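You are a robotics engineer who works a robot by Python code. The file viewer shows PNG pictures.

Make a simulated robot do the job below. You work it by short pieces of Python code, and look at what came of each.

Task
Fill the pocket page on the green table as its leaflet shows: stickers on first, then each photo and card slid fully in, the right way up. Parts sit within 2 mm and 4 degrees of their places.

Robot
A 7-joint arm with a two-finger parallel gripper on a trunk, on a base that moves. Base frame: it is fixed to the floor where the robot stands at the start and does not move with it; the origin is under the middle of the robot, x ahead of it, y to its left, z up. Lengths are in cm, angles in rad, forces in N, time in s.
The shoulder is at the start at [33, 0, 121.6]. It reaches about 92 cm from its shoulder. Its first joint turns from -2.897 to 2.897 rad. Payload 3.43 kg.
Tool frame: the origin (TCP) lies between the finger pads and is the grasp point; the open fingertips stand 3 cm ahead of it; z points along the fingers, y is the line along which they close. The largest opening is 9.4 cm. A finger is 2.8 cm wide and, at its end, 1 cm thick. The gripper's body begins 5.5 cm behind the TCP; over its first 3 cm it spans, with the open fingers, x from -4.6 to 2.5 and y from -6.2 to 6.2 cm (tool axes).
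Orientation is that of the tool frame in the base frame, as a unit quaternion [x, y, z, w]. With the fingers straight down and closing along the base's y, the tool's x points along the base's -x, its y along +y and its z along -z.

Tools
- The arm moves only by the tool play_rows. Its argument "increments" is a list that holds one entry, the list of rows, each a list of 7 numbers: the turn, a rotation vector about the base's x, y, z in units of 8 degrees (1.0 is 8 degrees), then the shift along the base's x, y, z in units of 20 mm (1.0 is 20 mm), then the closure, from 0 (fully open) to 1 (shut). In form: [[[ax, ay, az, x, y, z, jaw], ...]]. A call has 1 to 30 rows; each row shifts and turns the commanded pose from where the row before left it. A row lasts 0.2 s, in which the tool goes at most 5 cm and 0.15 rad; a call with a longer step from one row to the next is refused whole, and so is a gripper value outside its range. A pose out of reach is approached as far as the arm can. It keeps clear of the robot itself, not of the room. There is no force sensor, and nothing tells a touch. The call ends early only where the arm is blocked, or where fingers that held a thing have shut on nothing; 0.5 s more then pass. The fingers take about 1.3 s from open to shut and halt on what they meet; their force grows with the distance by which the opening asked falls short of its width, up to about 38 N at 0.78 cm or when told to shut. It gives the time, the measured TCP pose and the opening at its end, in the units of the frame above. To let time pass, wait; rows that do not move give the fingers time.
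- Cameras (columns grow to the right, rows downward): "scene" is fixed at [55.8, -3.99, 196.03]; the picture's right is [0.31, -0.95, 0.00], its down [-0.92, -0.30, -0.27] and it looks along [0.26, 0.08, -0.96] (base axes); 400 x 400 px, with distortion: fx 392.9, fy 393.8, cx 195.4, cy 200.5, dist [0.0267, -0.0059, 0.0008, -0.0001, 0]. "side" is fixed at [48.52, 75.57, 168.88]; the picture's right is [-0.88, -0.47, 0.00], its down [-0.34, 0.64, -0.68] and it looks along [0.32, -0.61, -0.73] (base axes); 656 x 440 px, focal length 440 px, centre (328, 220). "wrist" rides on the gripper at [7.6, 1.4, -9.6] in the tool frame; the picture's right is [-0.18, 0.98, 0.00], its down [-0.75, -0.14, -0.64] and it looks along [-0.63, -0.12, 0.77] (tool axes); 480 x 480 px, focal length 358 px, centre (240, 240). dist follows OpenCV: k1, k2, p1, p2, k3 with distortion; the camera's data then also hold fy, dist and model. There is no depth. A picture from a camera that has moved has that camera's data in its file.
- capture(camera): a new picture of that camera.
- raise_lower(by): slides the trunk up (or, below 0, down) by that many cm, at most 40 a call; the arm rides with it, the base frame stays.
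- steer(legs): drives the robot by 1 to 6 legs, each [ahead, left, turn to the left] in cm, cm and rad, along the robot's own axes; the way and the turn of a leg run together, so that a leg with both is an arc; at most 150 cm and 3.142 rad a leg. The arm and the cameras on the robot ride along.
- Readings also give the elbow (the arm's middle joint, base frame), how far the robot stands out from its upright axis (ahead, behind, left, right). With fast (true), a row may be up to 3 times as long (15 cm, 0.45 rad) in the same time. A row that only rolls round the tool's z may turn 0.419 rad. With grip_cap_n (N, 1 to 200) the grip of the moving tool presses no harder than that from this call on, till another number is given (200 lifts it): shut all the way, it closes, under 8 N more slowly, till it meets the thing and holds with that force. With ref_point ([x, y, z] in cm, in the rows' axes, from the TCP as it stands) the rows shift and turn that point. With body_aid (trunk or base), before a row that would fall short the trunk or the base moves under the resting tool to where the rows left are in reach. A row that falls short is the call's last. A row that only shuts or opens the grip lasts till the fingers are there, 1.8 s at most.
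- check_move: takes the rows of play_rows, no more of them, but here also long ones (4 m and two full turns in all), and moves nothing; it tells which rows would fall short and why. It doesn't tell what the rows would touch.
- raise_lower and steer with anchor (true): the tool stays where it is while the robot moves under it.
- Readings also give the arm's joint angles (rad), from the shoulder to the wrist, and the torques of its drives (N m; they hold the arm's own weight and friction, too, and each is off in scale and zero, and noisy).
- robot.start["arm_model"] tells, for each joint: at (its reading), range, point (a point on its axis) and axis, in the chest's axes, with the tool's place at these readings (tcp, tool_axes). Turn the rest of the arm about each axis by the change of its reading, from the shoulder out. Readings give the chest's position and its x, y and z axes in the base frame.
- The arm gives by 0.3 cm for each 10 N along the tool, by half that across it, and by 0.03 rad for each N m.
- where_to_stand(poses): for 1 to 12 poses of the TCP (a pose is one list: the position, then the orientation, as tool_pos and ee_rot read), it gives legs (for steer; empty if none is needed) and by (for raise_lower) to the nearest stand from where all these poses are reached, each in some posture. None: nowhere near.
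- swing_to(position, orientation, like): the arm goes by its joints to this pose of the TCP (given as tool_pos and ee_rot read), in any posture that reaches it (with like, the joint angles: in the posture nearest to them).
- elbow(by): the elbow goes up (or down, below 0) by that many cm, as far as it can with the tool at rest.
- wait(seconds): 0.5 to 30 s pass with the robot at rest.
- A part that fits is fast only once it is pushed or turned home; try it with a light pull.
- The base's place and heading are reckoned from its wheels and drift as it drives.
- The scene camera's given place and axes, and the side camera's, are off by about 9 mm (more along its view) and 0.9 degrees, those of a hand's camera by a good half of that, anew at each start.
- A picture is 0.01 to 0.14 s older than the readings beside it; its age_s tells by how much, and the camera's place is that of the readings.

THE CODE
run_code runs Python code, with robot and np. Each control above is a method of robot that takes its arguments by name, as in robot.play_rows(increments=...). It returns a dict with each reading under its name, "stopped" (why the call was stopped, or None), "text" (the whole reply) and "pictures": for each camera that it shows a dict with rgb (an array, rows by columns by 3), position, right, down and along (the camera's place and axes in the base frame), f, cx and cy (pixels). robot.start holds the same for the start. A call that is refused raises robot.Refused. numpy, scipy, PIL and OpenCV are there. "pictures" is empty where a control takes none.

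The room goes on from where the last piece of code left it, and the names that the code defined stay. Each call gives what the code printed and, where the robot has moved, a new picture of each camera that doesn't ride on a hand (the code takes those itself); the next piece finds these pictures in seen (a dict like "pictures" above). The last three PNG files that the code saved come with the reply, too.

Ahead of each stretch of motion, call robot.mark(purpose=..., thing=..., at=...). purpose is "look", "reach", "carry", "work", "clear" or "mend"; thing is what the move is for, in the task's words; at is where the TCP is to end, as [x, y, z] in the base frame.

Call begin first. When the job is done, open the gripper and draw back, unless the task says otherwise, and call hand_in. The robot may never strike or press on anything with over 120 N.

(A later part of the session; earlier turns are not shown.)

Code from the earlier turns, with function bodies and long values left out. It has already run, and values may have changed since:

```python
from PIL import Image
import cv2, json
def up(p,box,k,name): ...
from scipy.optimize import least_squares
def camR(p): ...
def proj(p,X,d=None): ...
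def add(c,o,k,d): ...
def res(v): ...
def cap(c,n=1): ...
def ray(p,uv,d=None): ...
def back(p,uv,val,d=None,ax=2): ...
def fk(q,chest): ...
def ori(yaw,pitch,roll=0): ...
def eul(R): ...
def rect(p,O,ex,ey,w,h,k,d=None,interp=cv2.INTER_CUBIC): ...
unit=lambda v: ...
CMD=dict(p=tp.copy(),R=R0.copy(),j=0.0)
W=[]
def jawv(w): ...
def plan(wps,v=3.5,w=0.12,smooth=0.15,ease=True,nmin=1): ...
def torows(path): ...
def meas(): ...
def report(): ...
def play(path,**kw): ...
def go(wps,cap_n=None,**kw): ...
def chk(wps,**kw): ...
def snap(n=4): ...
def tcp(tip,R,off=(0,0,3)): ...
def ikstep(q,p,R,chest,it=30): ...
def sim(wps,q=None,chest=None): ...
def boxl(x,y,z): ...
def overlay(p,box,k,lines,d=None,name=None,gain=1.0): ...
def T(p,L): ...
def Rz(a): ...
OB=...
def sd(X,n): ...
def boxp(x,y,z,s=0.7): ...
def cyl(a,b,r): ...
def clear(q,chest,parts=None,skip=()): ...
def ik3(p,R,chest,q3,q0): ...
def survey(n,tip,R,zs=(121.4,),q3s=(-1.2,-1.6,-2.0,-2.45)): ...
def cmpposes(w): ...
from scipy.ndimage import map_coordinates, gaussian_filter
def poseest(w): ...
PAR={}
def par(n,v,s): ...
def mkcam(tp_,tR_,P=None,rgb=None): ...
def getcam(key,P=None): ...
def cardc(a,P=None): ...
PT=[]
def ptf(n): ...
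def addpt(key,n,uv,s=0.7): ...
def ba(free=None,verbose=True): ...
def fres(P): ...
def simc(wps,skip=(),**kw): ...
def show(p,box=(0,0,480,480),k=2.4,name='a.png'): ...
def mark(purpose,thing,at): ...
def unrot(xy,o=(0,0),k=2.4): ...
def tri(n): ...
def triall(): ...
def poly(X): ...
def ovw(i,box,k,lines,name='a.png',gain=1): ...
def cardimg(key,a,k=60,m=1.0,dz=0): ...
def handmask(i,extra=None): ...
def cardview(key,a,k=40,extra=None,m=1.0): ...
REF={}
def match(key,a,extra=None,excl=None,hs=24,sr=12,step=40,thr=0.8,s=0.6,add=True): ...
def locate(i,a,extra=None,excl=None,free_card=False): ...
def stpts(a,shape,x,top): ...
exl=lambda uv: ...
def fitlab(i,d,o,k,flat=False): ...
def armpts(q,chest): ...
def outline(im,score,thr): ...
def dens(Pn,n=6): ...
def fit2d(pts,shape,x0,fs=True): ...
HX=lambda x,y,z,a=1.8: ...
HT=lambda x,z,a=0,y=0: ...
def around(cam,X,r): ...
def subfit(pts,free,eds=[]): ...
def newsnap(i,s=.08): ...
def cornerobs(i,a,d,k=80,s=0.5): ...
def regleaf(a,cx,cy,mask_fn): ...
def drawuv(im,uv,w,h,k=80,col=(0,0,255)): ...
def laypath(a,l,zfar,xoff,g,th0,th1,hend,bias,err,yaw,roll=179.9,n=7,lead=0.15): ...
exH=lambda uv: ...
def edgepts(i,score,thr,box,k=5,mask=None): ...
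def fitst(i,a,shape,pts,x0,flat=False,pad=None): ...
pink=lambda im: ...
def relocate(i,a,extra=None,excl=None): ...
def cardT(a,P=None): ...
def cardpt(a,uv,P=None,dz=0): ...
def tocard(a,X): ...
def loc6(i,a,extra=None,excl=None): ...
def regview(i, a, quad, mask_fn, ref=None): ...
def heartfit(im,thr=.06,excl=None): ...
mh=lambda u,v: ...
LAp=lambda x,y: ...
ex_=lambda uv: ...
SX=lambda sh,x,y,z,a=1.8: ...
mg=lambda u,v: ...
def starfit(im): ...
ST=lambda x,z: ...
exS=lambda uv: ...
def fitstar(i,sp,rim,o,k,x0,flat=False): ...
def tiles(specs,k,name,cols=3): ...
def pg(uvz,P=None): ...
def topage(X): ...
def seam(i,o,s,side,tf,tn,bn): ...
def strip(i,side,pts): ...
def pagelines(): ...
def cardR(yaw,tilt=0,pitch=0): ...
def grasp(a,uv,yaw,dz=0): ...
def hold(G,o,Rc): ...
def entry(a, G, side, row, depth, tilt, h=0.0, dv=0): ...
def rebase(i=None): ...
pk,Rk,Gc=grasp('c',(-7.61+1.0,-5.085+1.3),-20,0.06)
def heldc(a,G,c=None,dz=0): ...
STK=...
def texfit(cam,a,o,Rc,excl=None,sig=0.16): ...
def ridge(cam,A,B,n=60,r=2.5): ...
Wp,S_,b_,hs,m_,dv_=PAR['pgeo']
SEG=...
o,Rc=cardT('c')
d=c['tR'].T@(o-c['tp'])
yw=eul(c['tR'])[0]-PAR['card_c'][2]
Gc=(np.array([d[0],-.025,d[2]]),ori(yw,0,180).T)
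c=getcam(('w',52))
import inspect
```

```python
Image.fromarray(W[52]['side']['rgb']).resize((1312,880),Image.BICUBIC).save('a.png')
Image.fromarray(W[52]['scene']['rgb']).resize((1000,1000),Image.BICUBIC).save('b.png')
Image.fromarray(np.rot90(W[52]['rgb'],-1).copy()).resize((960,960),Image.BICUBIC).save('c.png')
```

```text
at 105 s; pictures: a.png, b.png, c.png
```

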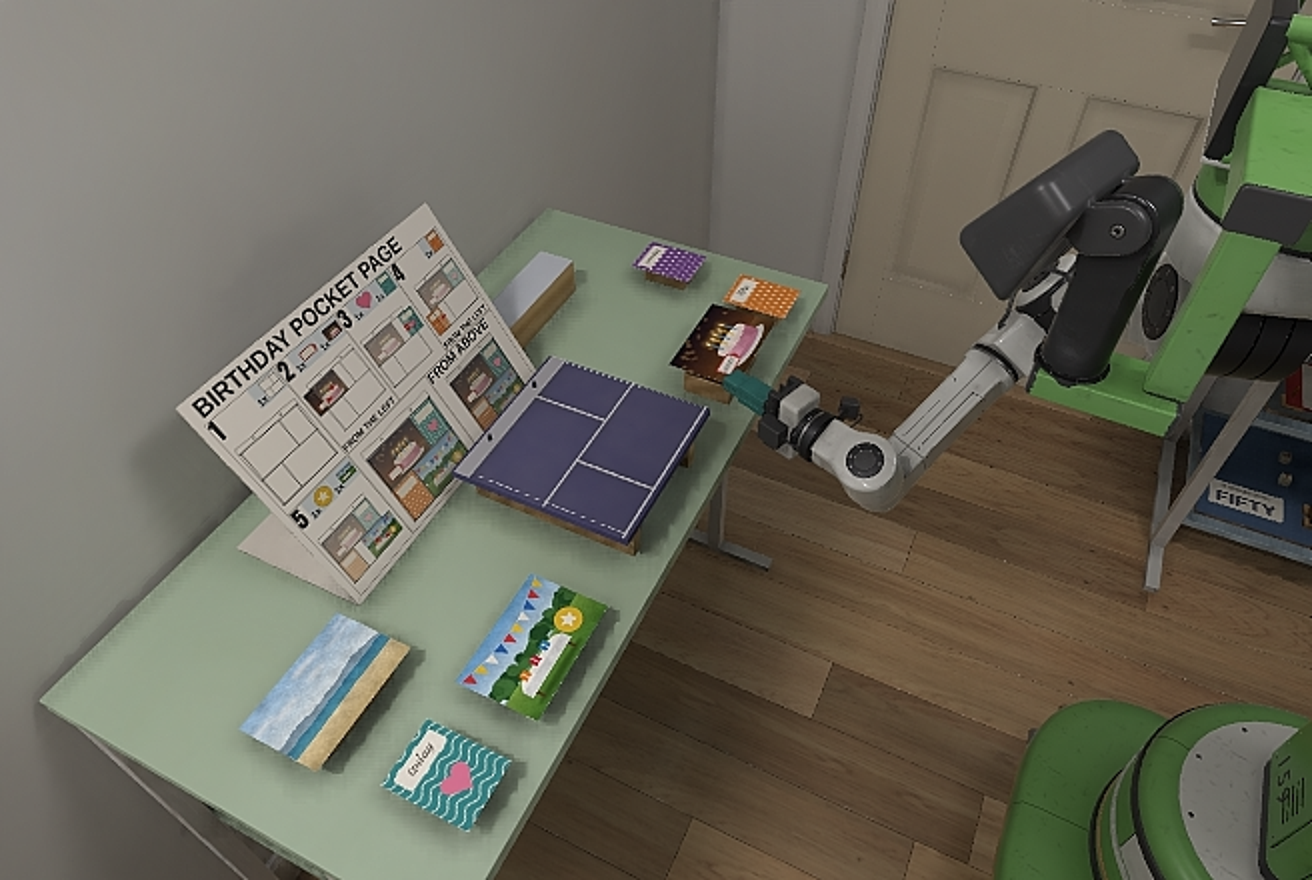

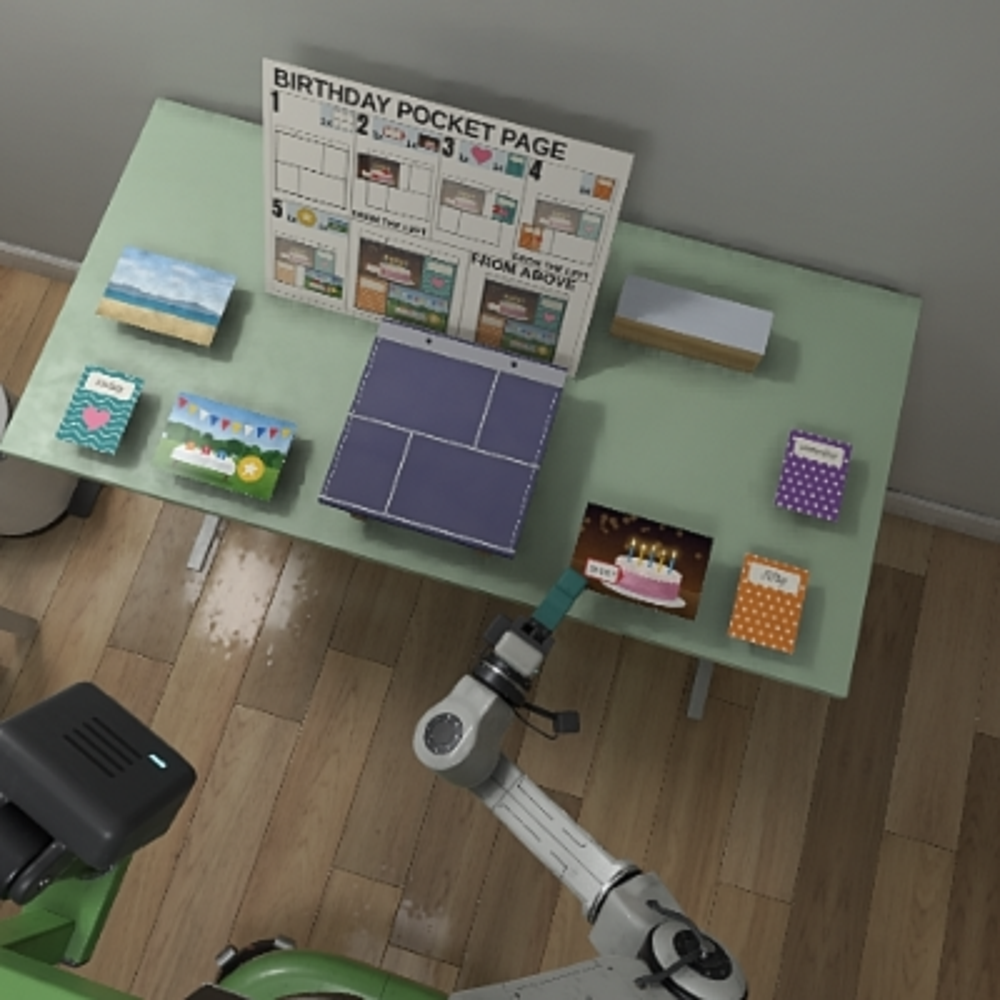

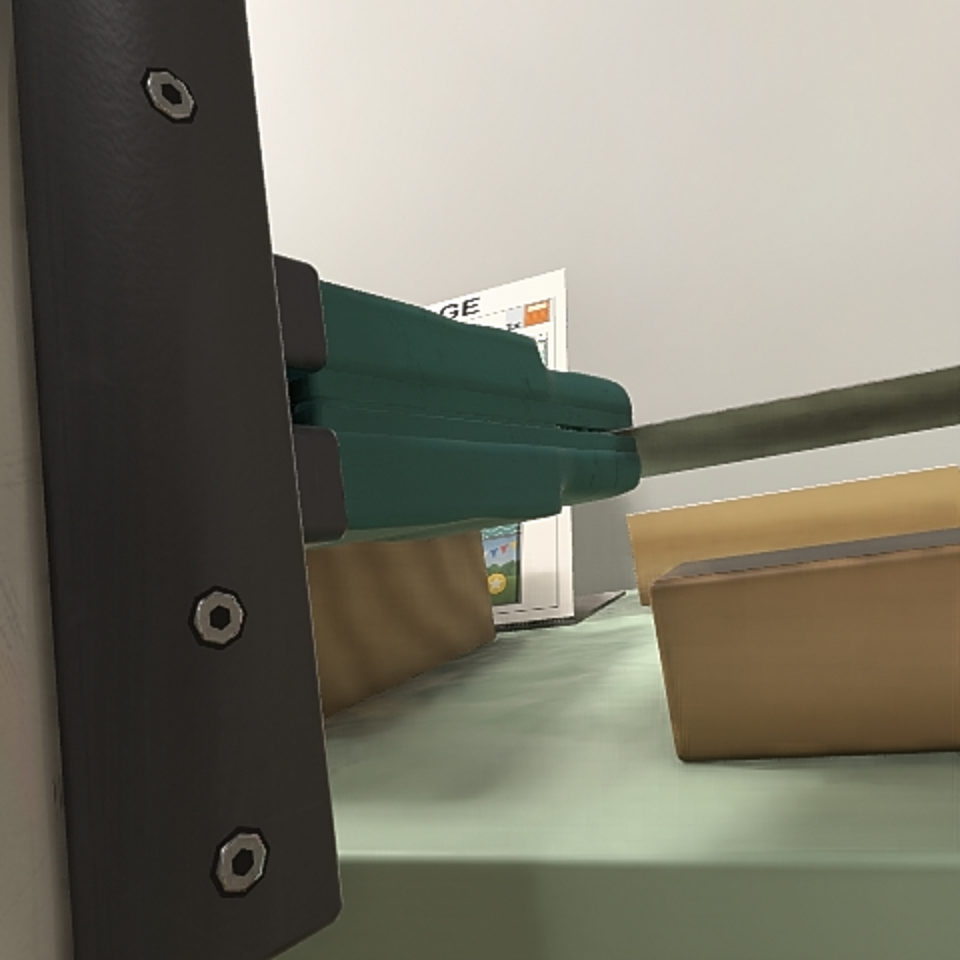

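```python
e0=entry('c',Gc,-1,1,-1.5,4,1.5); e1=entry('c',Gc,-1,1,-.4,4,.05); e2=entry('c',Gc,-1,1,2.25,4,0.02)
for e in (e0,e1,e2): print(e[0],eul(e[1]))
wps=[(pk+[0,1,7.5],Rk,1),((81,30,91.5),e0[1],1),(*e0,1)]
simc(wps); simc(wps+[(*e1,1),(*e2,1)]); print(chk(wps+[(*e1,1),(*e2,1)]))
for p_,R_,j in plan(wps):
    X=p_+heldc('c',Gc)@R_.T
    print(p_.round(1), 'card min z',X[:,2].min().round(2),'y',X[:,1].min().round(1),X[:,1].max().round(1),'x',X[:,0].max().round(1))
```

```text
[89.286 40.312 90.131] [ -18.154    1.372 -176.242]
[89.321 39.213 88.681] [ -18.154    1.372 -176.242]
[89.408 36.564 88.651] [ -18.154    1.372 -176.242]
rows 18 qend [-0.48  0.9  -1.4   0.73 -0.56 -1.58  0.45] margin 0.1 [(1.7, ('body', 'garden')), (2.7, ('cam', 'garden')), (3.1, ('flange', 'garden')), (4.0, ('capp', 'table')), (4.1, ('body', 'page'))]
rows 19 qend [-0.34  0.83 -1.43  0.87 -0.63 -1.59  0.43] margin 0.1 [(0.3, ('body', 'garden')), (1.2, ('cam', 'garden')), (1.6, ('flange', 'garden')), (2.8, ('box', 'garden')), (3.7, ('capp', 'table'))]
every row is in reach
[78.3 -6.7 87.3] card min z 87.29 y -21.8 -6.3 x 90.3
[78.3 -5.6 89.4] card min z 89.43 y -20.8 -5.2 x 90.4
[78.5 -3.3 90.6] card min z 90.53 y -18.4 -2.8 x 90.5
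[78.7 -0.4 91.2] card min z 91.05 y -15.5 0.0 x 90.7
[78.9  2.9 91.2] card min z 90.98 y -12.2 3.3 x 91.0
[79.2  6.2 91.3] card min z 90.92 y -8.9 6.6 x 91.2
[79.4  9.5 91.3] card min z 90.86 y -5.6 9.9 x 91.5
[79.7 12.8 91.3] card min z 90.79 y -2.3 13.2 x 91.7
[79.9 16.1 91.4] card min z 90.73 y 1.0 16.5 x 92.0
[80.2 19.4 91.4] card min z 90.67 y 4.3 19.9 x 92.2
[80.4 22.7 91.4] card min z 90.6 y 7.6 23.2 x 92.5
[80.8 26.  91.4] card min z 90.53 y 10.9 26.4 x 92.8
[81.6 29.1 91.4] card min z 90.38 y 14.0 29.5 x 93.6
[82.9 32.  91.2] card min z 90.15 y 16.9 32.4 x 94.9
[84.7 34.7 90.9] card min z 89.85 y 19.5 35.1 x 96.8
[86.8 37.2 90.5] card min z 89.51 y 22.1 37.6 x 98.8
[88.6 39.4 90.3] card min z 89.22 y 24.3 39.8 x 100.6
[89.3 40.3 90.1] card min z 89.1 y 25.2 40.7 x 101.3
at 105 s; pictures: scene, side
```

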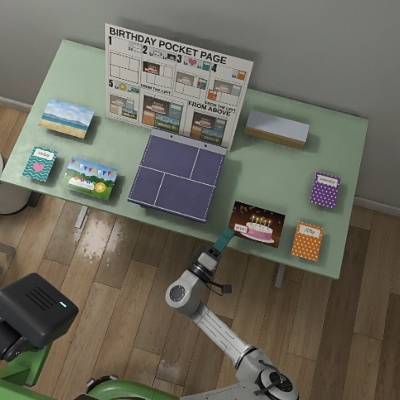

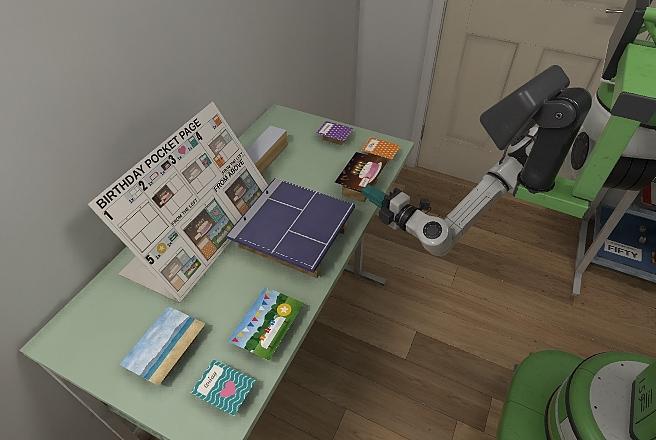

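```python
mark('carry','cake photo',e2[0])
go(wps,v=3.2)
p=snap(); cmpposes(p); i=len(W)-1
c=getcam(('w',i)); print(c['tp'],eul(c['tR']))
o=c['tp']+c['tR']@Gc[0]; Rc=c['tR']@Gc[1]
for k in ('side','scene'):
    r=texfit(getcam((k,i)),'c',o,Rc,lambda u,v:(u<-4.5)&(v<-2.5)); print(k,r[2],r[3],topage(r[0]))
print(topage(o), topage(heldc('c',Gc,c)))
ovw(i,(0,0,480,480),2.2,[(pagelines(),(255,0,0)),(poly(heldc('c',Gc,c)),(0,255,0))],'a.png')
for k,n in (('side','b.png'),('scene','c.png')):
    cm=getcam((k,i)); overlay(cm,around(cm,pg((-14,3,0)),70),7,[],name=n,gain=1.2)
```

```text
t 109.7 stop None pos [89.42 40.27 90.19] err [ 0.134 -0.042  0.059] eul [ -18.252    1.618 -176.43 ] rerr [-0.101  0.293 -0.094] w 0.0
   q [-0.489, 0.883, -1.349, 0.731, -0.602, -1.573, 0.429] tau [-0.78, 21.4, 4.49, 3.33, -1.16, -0.55, 0.06] elbow [56.9, 16.83, 98.48] chest [33.02, -0.02, 121.64]
snap 53
read [ 0.134 -0.042  0.059] cam [-0.074 -0.144  0.137] fk [ 0.133 -0.124  0.186] | rot read [-0.101  0.293 -0.094] fk [-0.185  0.188 -0.285]
[89.344 40.212 90.267] [ -18.395    1.581 -176.453]
side [0.001 0.12  0.05 ] 21.8874578627006 [[-20.789   5.445   2.203]]
scene [-0.058  0.131 -0.013] 9.042147186192956 [[-20.847   5.456   2.206]]
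[[-20.79    5.324   2.203]] [[-28.362  10.443   2.693]
 [-13.177  10.376   1.665]
 [-13.219   0.206   1.713]
 [-28.404   0.273   2.741]]
at 110 s; pictures: scene, side, a.png, b.png, c.png
```

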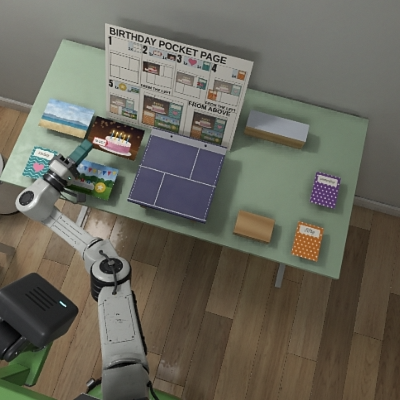

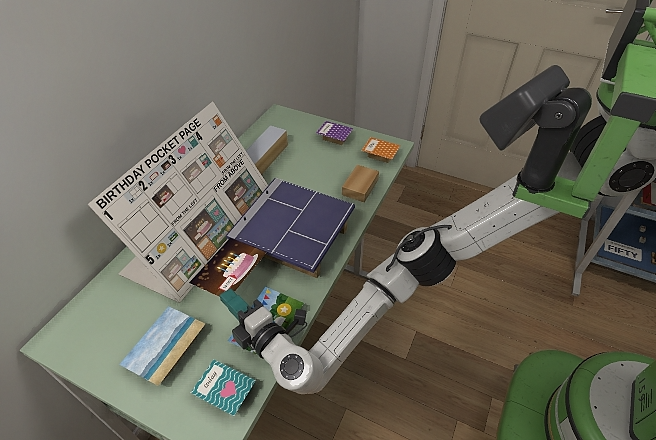

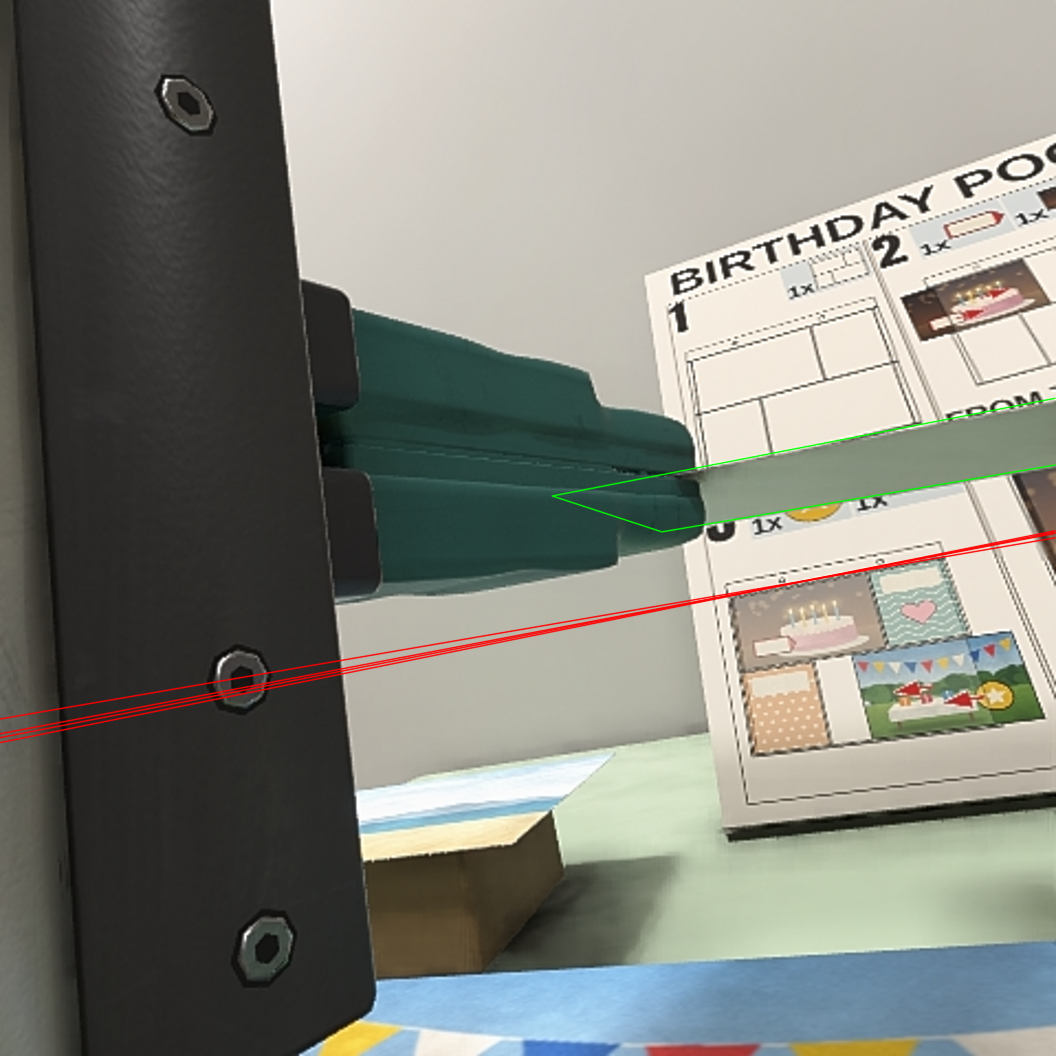

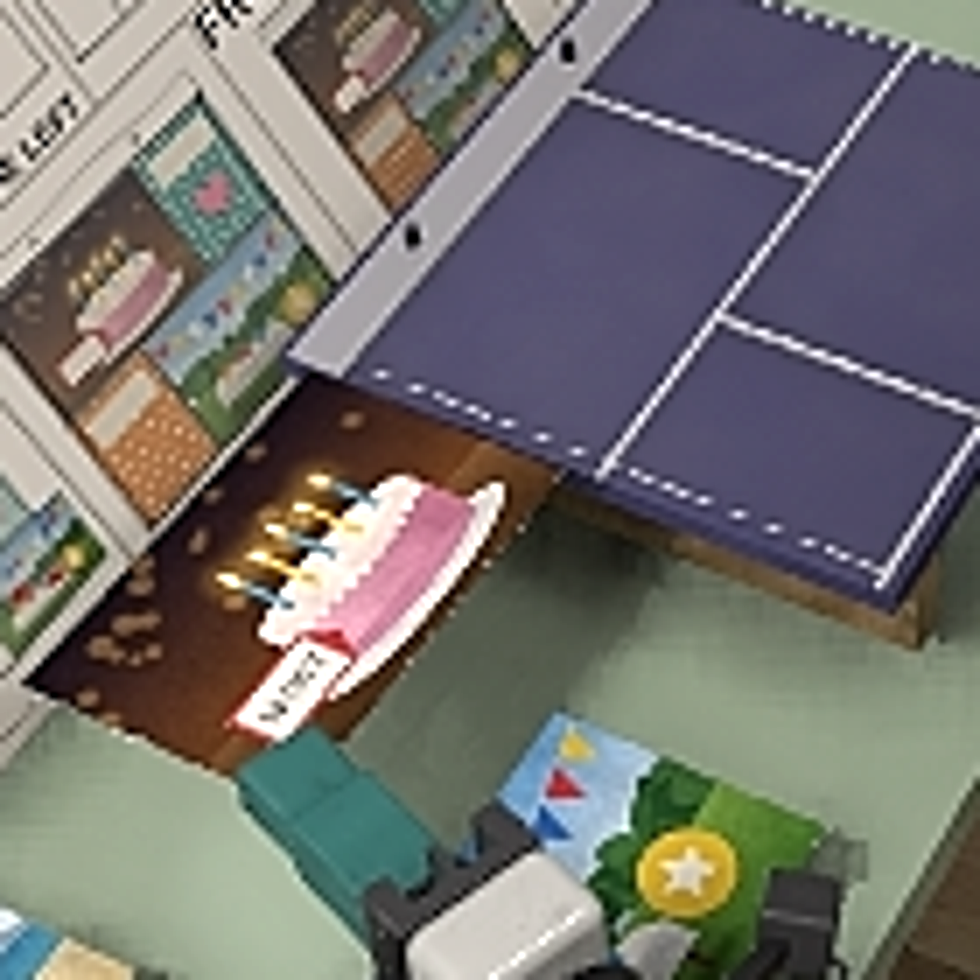

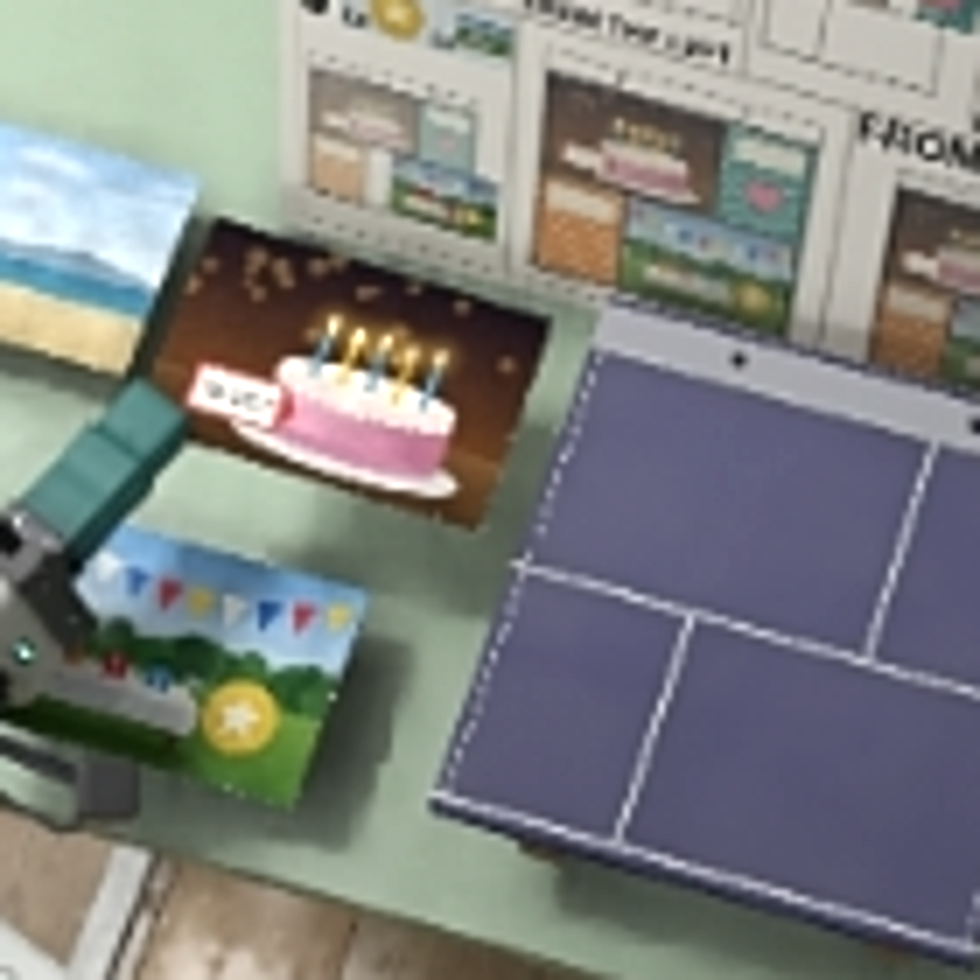

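```python
Gc0=Gc; Gc=(Gc0[0]+Gc0[1]@[0.085,0,0],Gc0[1])
EX={'c':lambda u,v:(u<-4.5)&(v<-2.5),'g':lambda u,v:(u>4.5)&(v<-2.5),'t':lambda u,v:(u>0.7)&(v<-2.5),'o':lambda u,v:(u<-0.7)&(v<-2.5)}
def state(a,G,i=None,ctr=(-13,5,0),r=45,k=11,lines=False):
    i=len(W)-1 if i is None else i
    c=getcam(('w',i)); o=c['tp']+c['tR']@G[0]; Rc=c['tR']@G[1]
    print('tool',c['tp'],eul(c['tR'])); print('pred ctr',topage(o)[0],'\n',topage(heldc(a,G,c)))
    for kk,n in (('side','b.png'),('scene','c.png')):
        cm=getcam((kk,i))
        if a in REF:
            try:
                t=texfit(cm,a,o,Rc,EX[a]); print(kk,'d',t[2],'rms',round(t[3],1),'ctr',topage(t[0])[0])
            except Exception as e: print(kk,e)
        overlay(cm,around(cm,pg(ctr),r),k,[(pagelines(),(255,0,0)),(poly(heldc(a,G,c)),(0,255,0))] if lines else [],name=n,gain=1.3)
    ovw(i,(0,0,480,480),2,[(poly(heldc(a,G,c)),(0,255,0))],'a.png')
rebase()
e1=entry('c',Gc,-1,1,-.3,4,.15)
go([(*e1,1)],v=0.8)
p=snap(); cmpposes(p); state('c',Gc)
```

```text
t 111.0 stop None pos [89.2  39.26 88.76] err [-0.04   0.15  -0.021] eul [ -18.321    1.384 -176.101] rerr [ 0.138 -0.032 -0.171] w 0.0
   q [-0.469, 0.859, -1.36, 0.728, -0.621, -1.562, 0.461] tau [-0.68, 21.93, 4.13, 3.05, -1.03, -0.46, 0.09] elbow [56.76, 15.95, 97.79] chest [33.03, -0.01, 121.64]
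snap 54
read [-0.04   0.15  -0.021] cam [-0.182 -0.034 -0.18 ] fk [0.189 0.039 0.064] | rot read [ 0.138 -0.032 -0.171] fk [ 0.154 -0.153 -0.209]
tool [89.22  39.17  88.748] [ -18.376    1.312 -176.078]
pred ctr [-19.756   5.256   0.693] 
 [[-27.326  10.37    1.251]
 [-12.146  10.312   0.154]
 [-12.186   0.143   0.134]
 [-27.366   0.2     1.231]]
side d [-0.083 -0.023 -0.006] rms 20.1 ctr [-19.839   5.234   0.699]
scene d [-0.018  0.023 -0.034] rms 7.9 ctr [-19.774   5.279   0.694]
at 111 s; pictures: scene, side, b.png, c.png, a.png
```

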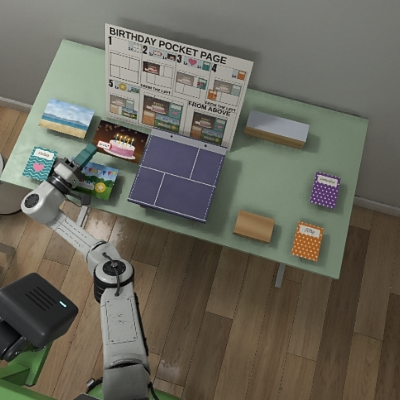

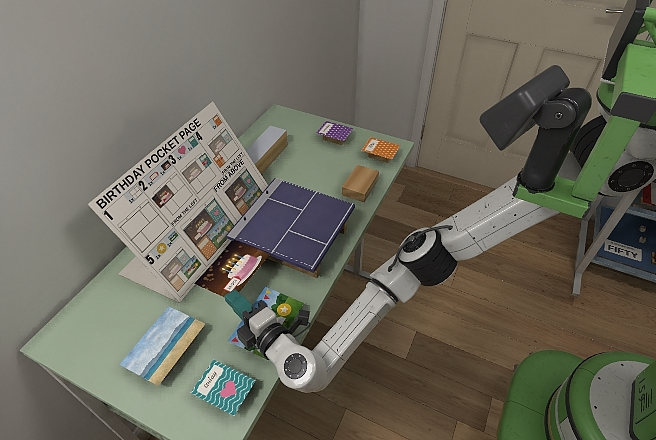

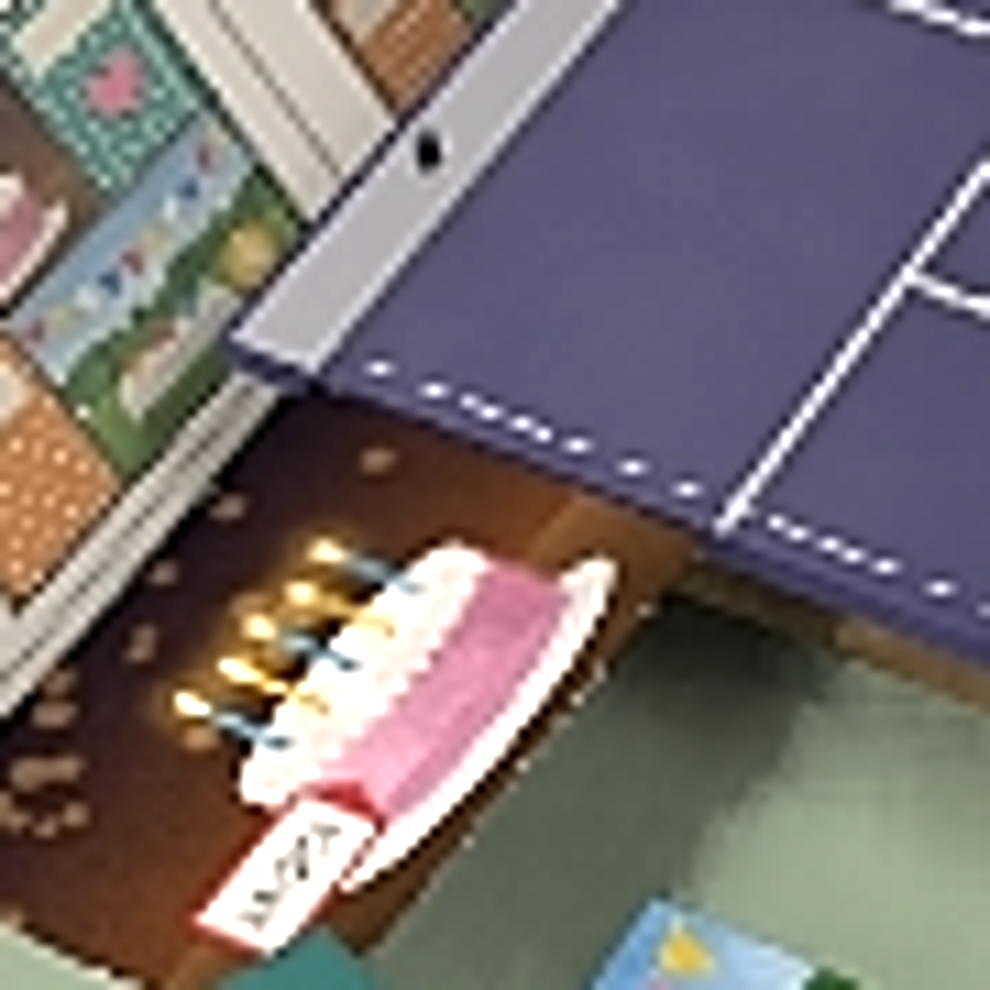

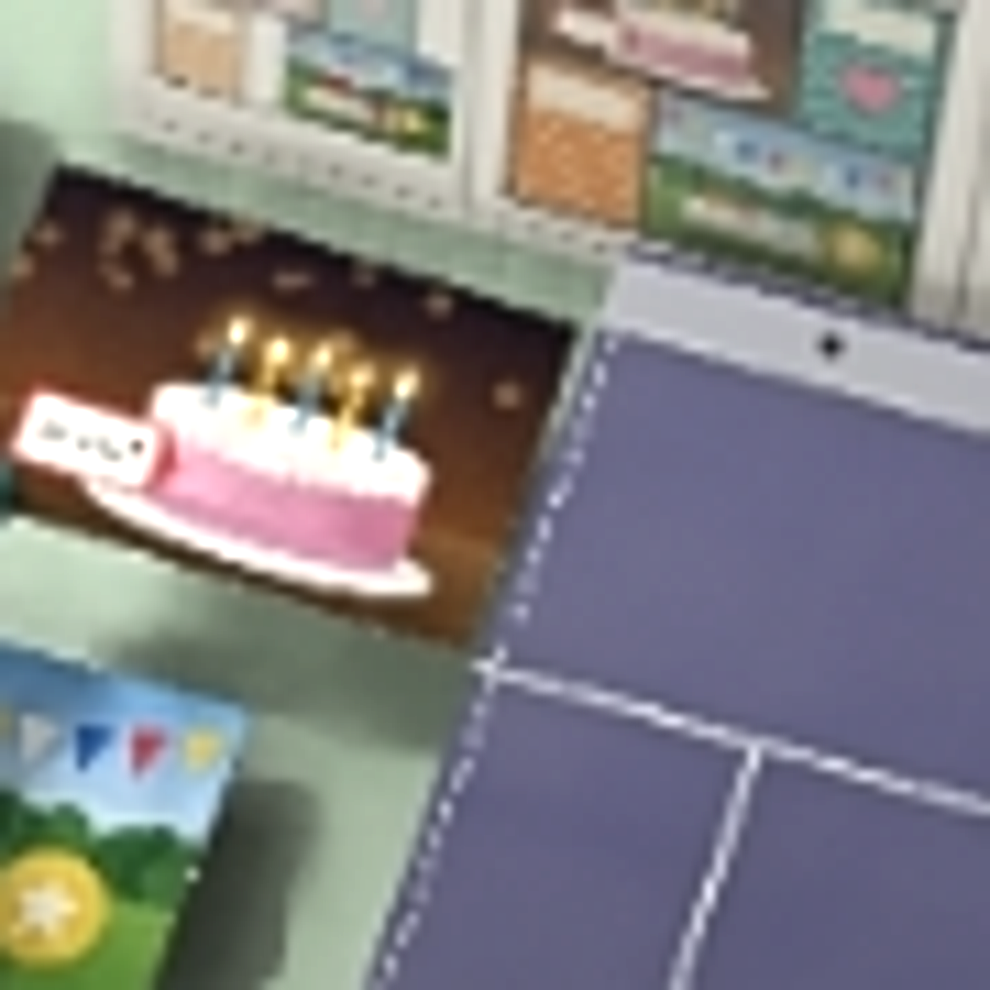

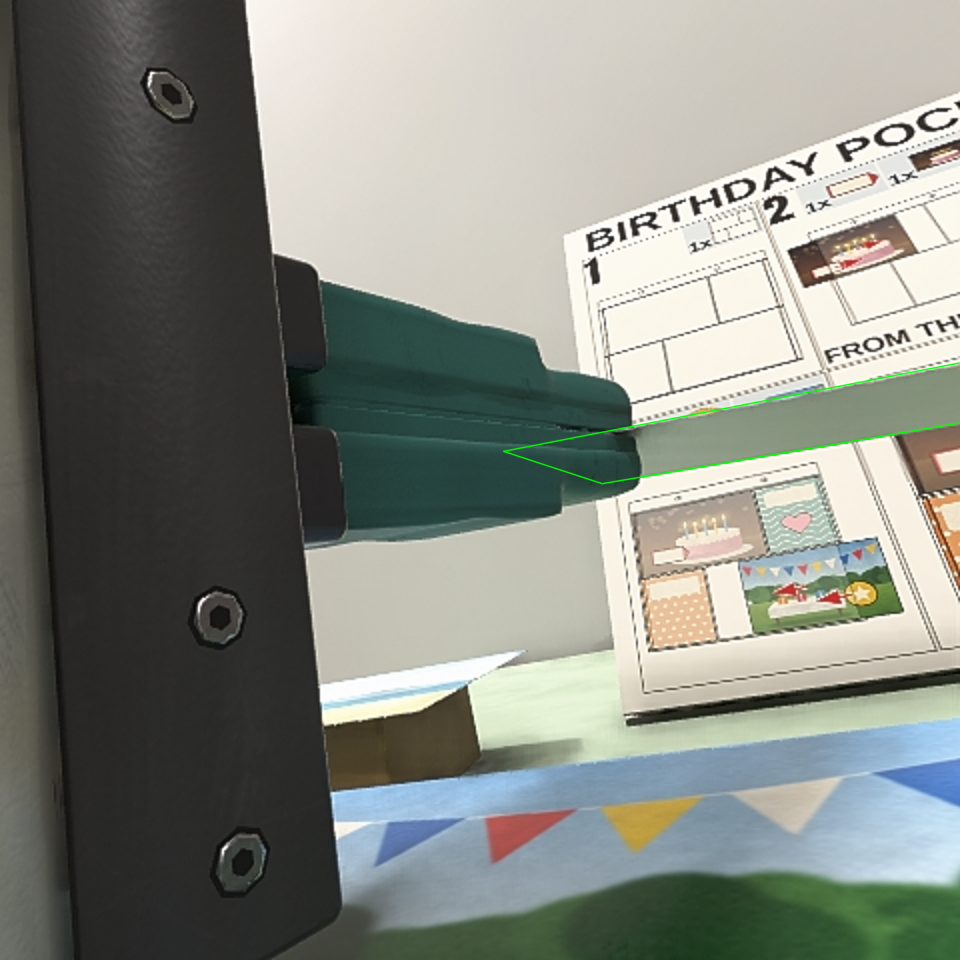

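```python
RP=Rz(PAR['page'][2])
def dp(u,v,z): return RP@np.array([v,-u,z],float)
def nudge(u,v,z,yaw=0,tilt=0,pitch=0,about=None,base=None):
    p0,R0=base[:2] if base else (CMD['p'],CMD['R'])
    D=RP@cardR(yaw,tilt,pitch)@RP.T; a=p0 if about is None else about
    return (a+D@(p0-a)+dp(u,v,z),D@R0,base[2] if base else CMD['j'])
mark('carry','cake photo',entry('c',Gc,-1,1,2.25,4,0.02)[0])
w1=nudge(0.1,0.03,0.06,yaw=0.15); w2=nudge(0.55,0,0,base=w1)
go([w1,w2],v=0.25)
p=snap(); cmpposes(p); state('c',Gc)
```

```text
t 112.3 stop None pos [89.38 38.61 88.75] err [ 0.089  0.148 -0.091] eul [ -17.919    1.305 -176.144] rerr [ 0.073 -0.094  0.082] w 0.0
   q [-0.431, 0.845, -1.367, 0.777, -0.641, -1.564, 0.443] tau [-0.38, 20.98, 3.86, 3.71, -1.28, -0.56, 0.02] elbow [56.91, 15.16, 97.27] chest [33.03, -0.02, 121.64]
snap 55
read [ 0.089  0.148 -0.091] cam [-0.094 -0.073 -0.132] fk [0.141 0.059 0.01 ] | rot read [ 0.073 -0.094  0.082] fk [ 0.09  -0.025  0.143]
tool [89.326 38.522 88.778] [ -17.871    1.307 -176.126]
pred ctr [-19.162   5.407   0.728] 
 [[-26.777  10.454   1.279]
 [-11.596  10.53    0.194]
 [-11.547   0.361   0.176]
 [-26.728   0.284   1.261]]
side d [-0.06  -0.017 -0.059] rms 19.2 ctr [-19.222   5.39    0.732]
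scene d [-0.046  0.009 -0.039] rms 8.3 ctr [-19.208   5.416   0.731]
at 112 s; pictures: scene, side, b.png, c.png, a.png
```

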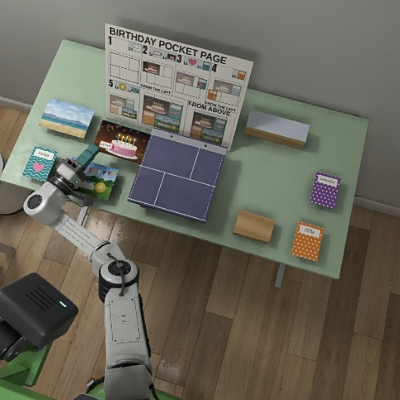

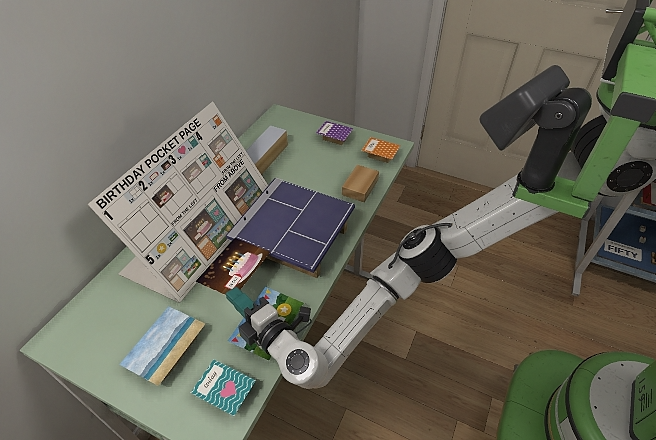

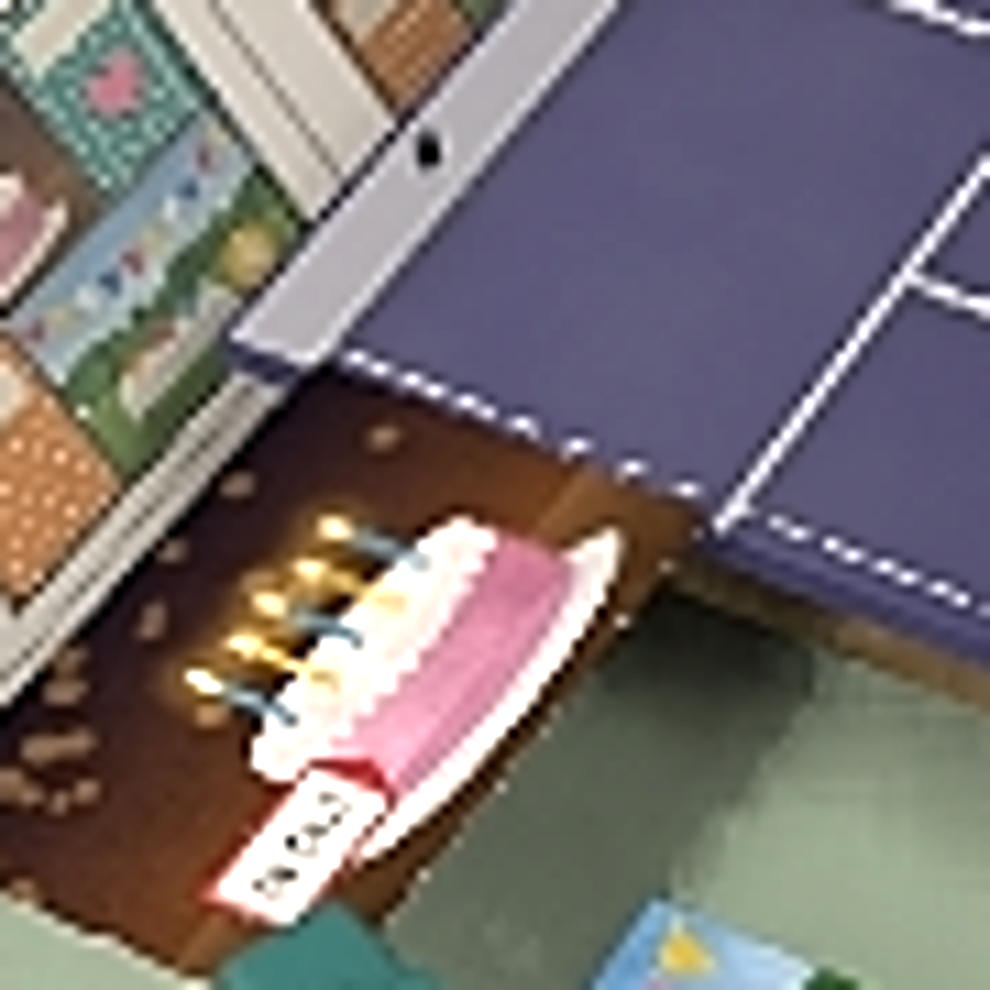

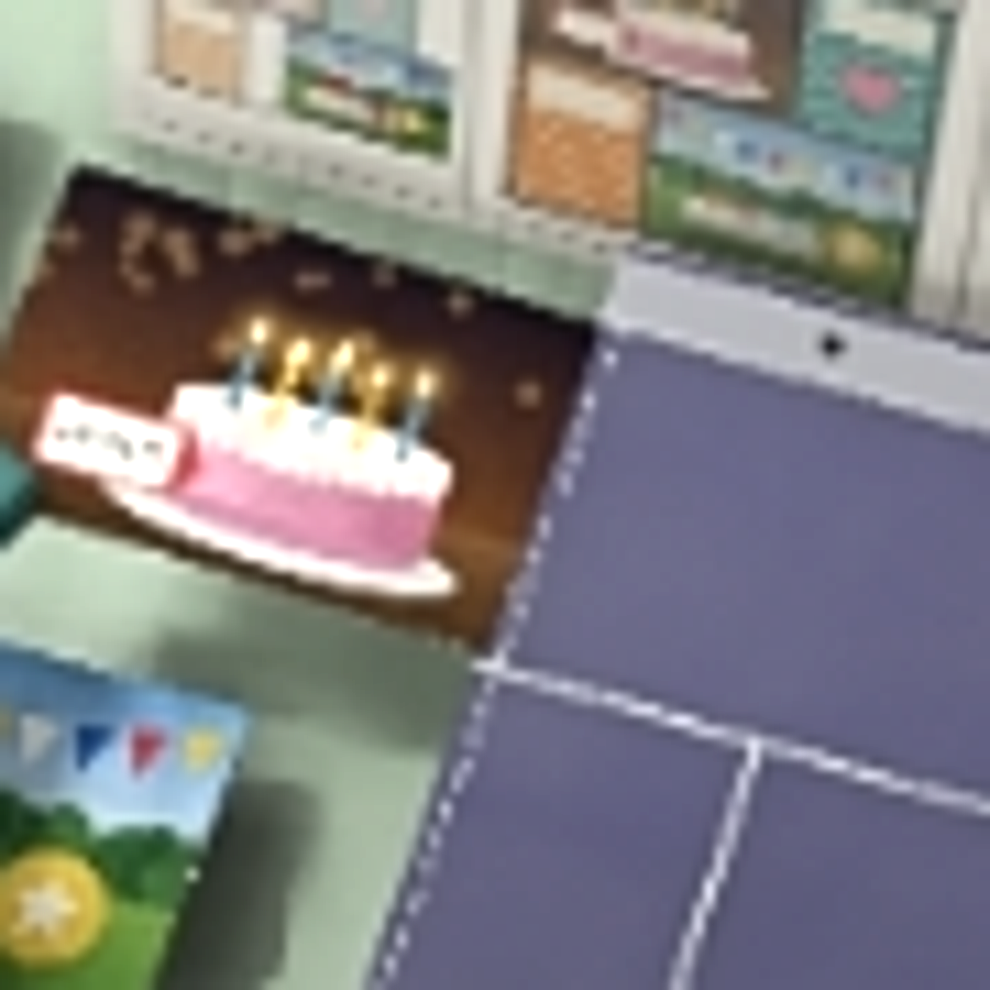

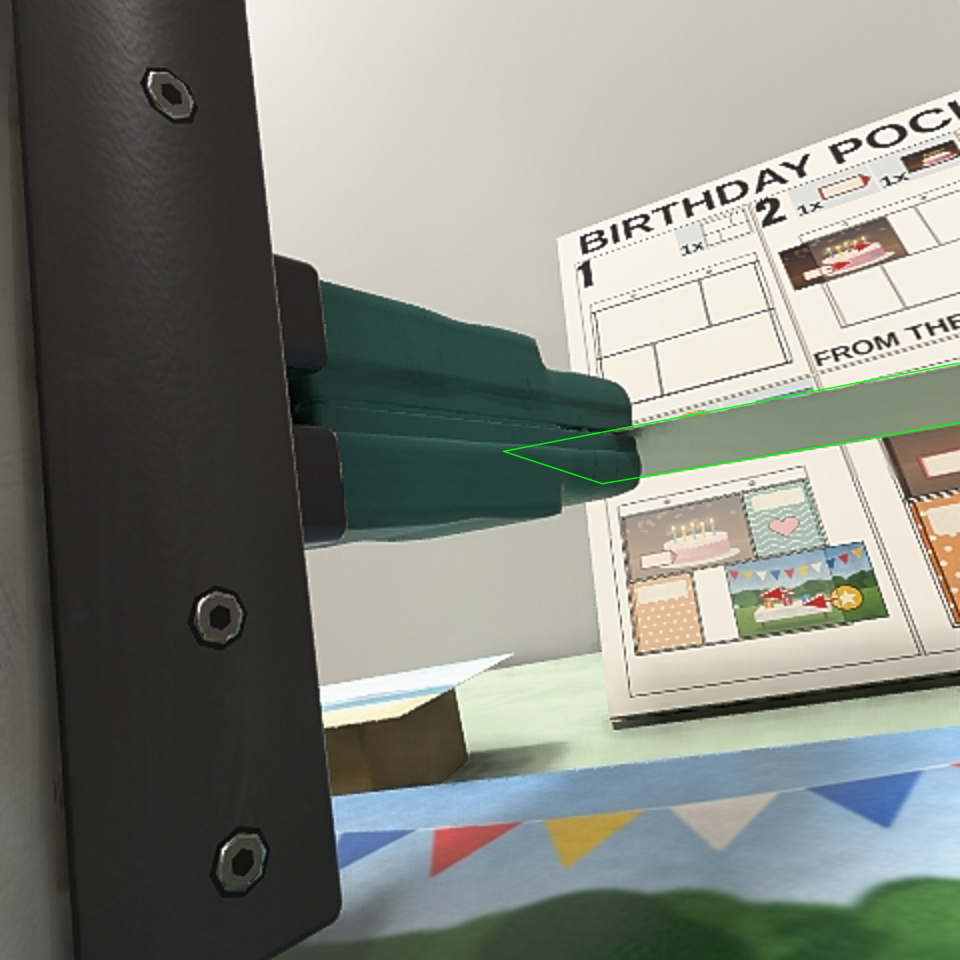

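```python
w1=nudge(0.1,-0.10,-0.16,yaw=-0.15); w2=nudge(0.7,0,0,base=w1)
go([w1,w2],v=0.15,smooth=0.05)
p=snap(); cmpposes(p); state('c',Gc)
```

```text
t 114.2 stop None pos [89.23 37.78 88.59] err [ 0.013  0.121 -0.091] eul [ -17.804    1.319 -176.029] rerr [ 0.187 -0.116  0.345] w 0.0
   q [-0.389, 0.841, -1.414, 0.827, -0.627, -1.585, 0.442] tau [-0.33, 19.93, 4.55, 3.6, -1.23, -0.51, 0.07] elbow [57.65, 14.32, 97.41] chest [33.03, -0.02, 121.67]
snap 56
read [ 0.013  0.121 -0.091] cam [-0.199  0.029 -0.05 ] fk [-0.014  0.104 -0.013] | rot read [ 0.187 -0.116  0.345] fk [ 0.083 -0.02   0.37 ]
tool [89.142 37.755 88.632] [ -17.823    1.357 -176.106]
pred ctr [-18.408   5.205   0.572] 
 [[-26.027  10.245   1.125]
 [-10.847  10.333   0.031]
 [-10.788   0.164   0.02 ]
 [-25.969   0.076   1.114]]
side d [-0.037  0.007 -0.04 ] rms 19.4 ctr [-18.445   5.211   0.575]
scene d [-0.048  0.024 -0.014] rms 10.0 ctr [-18.456   5.229   0.576]
at 114 s; pictures: scene, side, b.png, c.png, a.png
```

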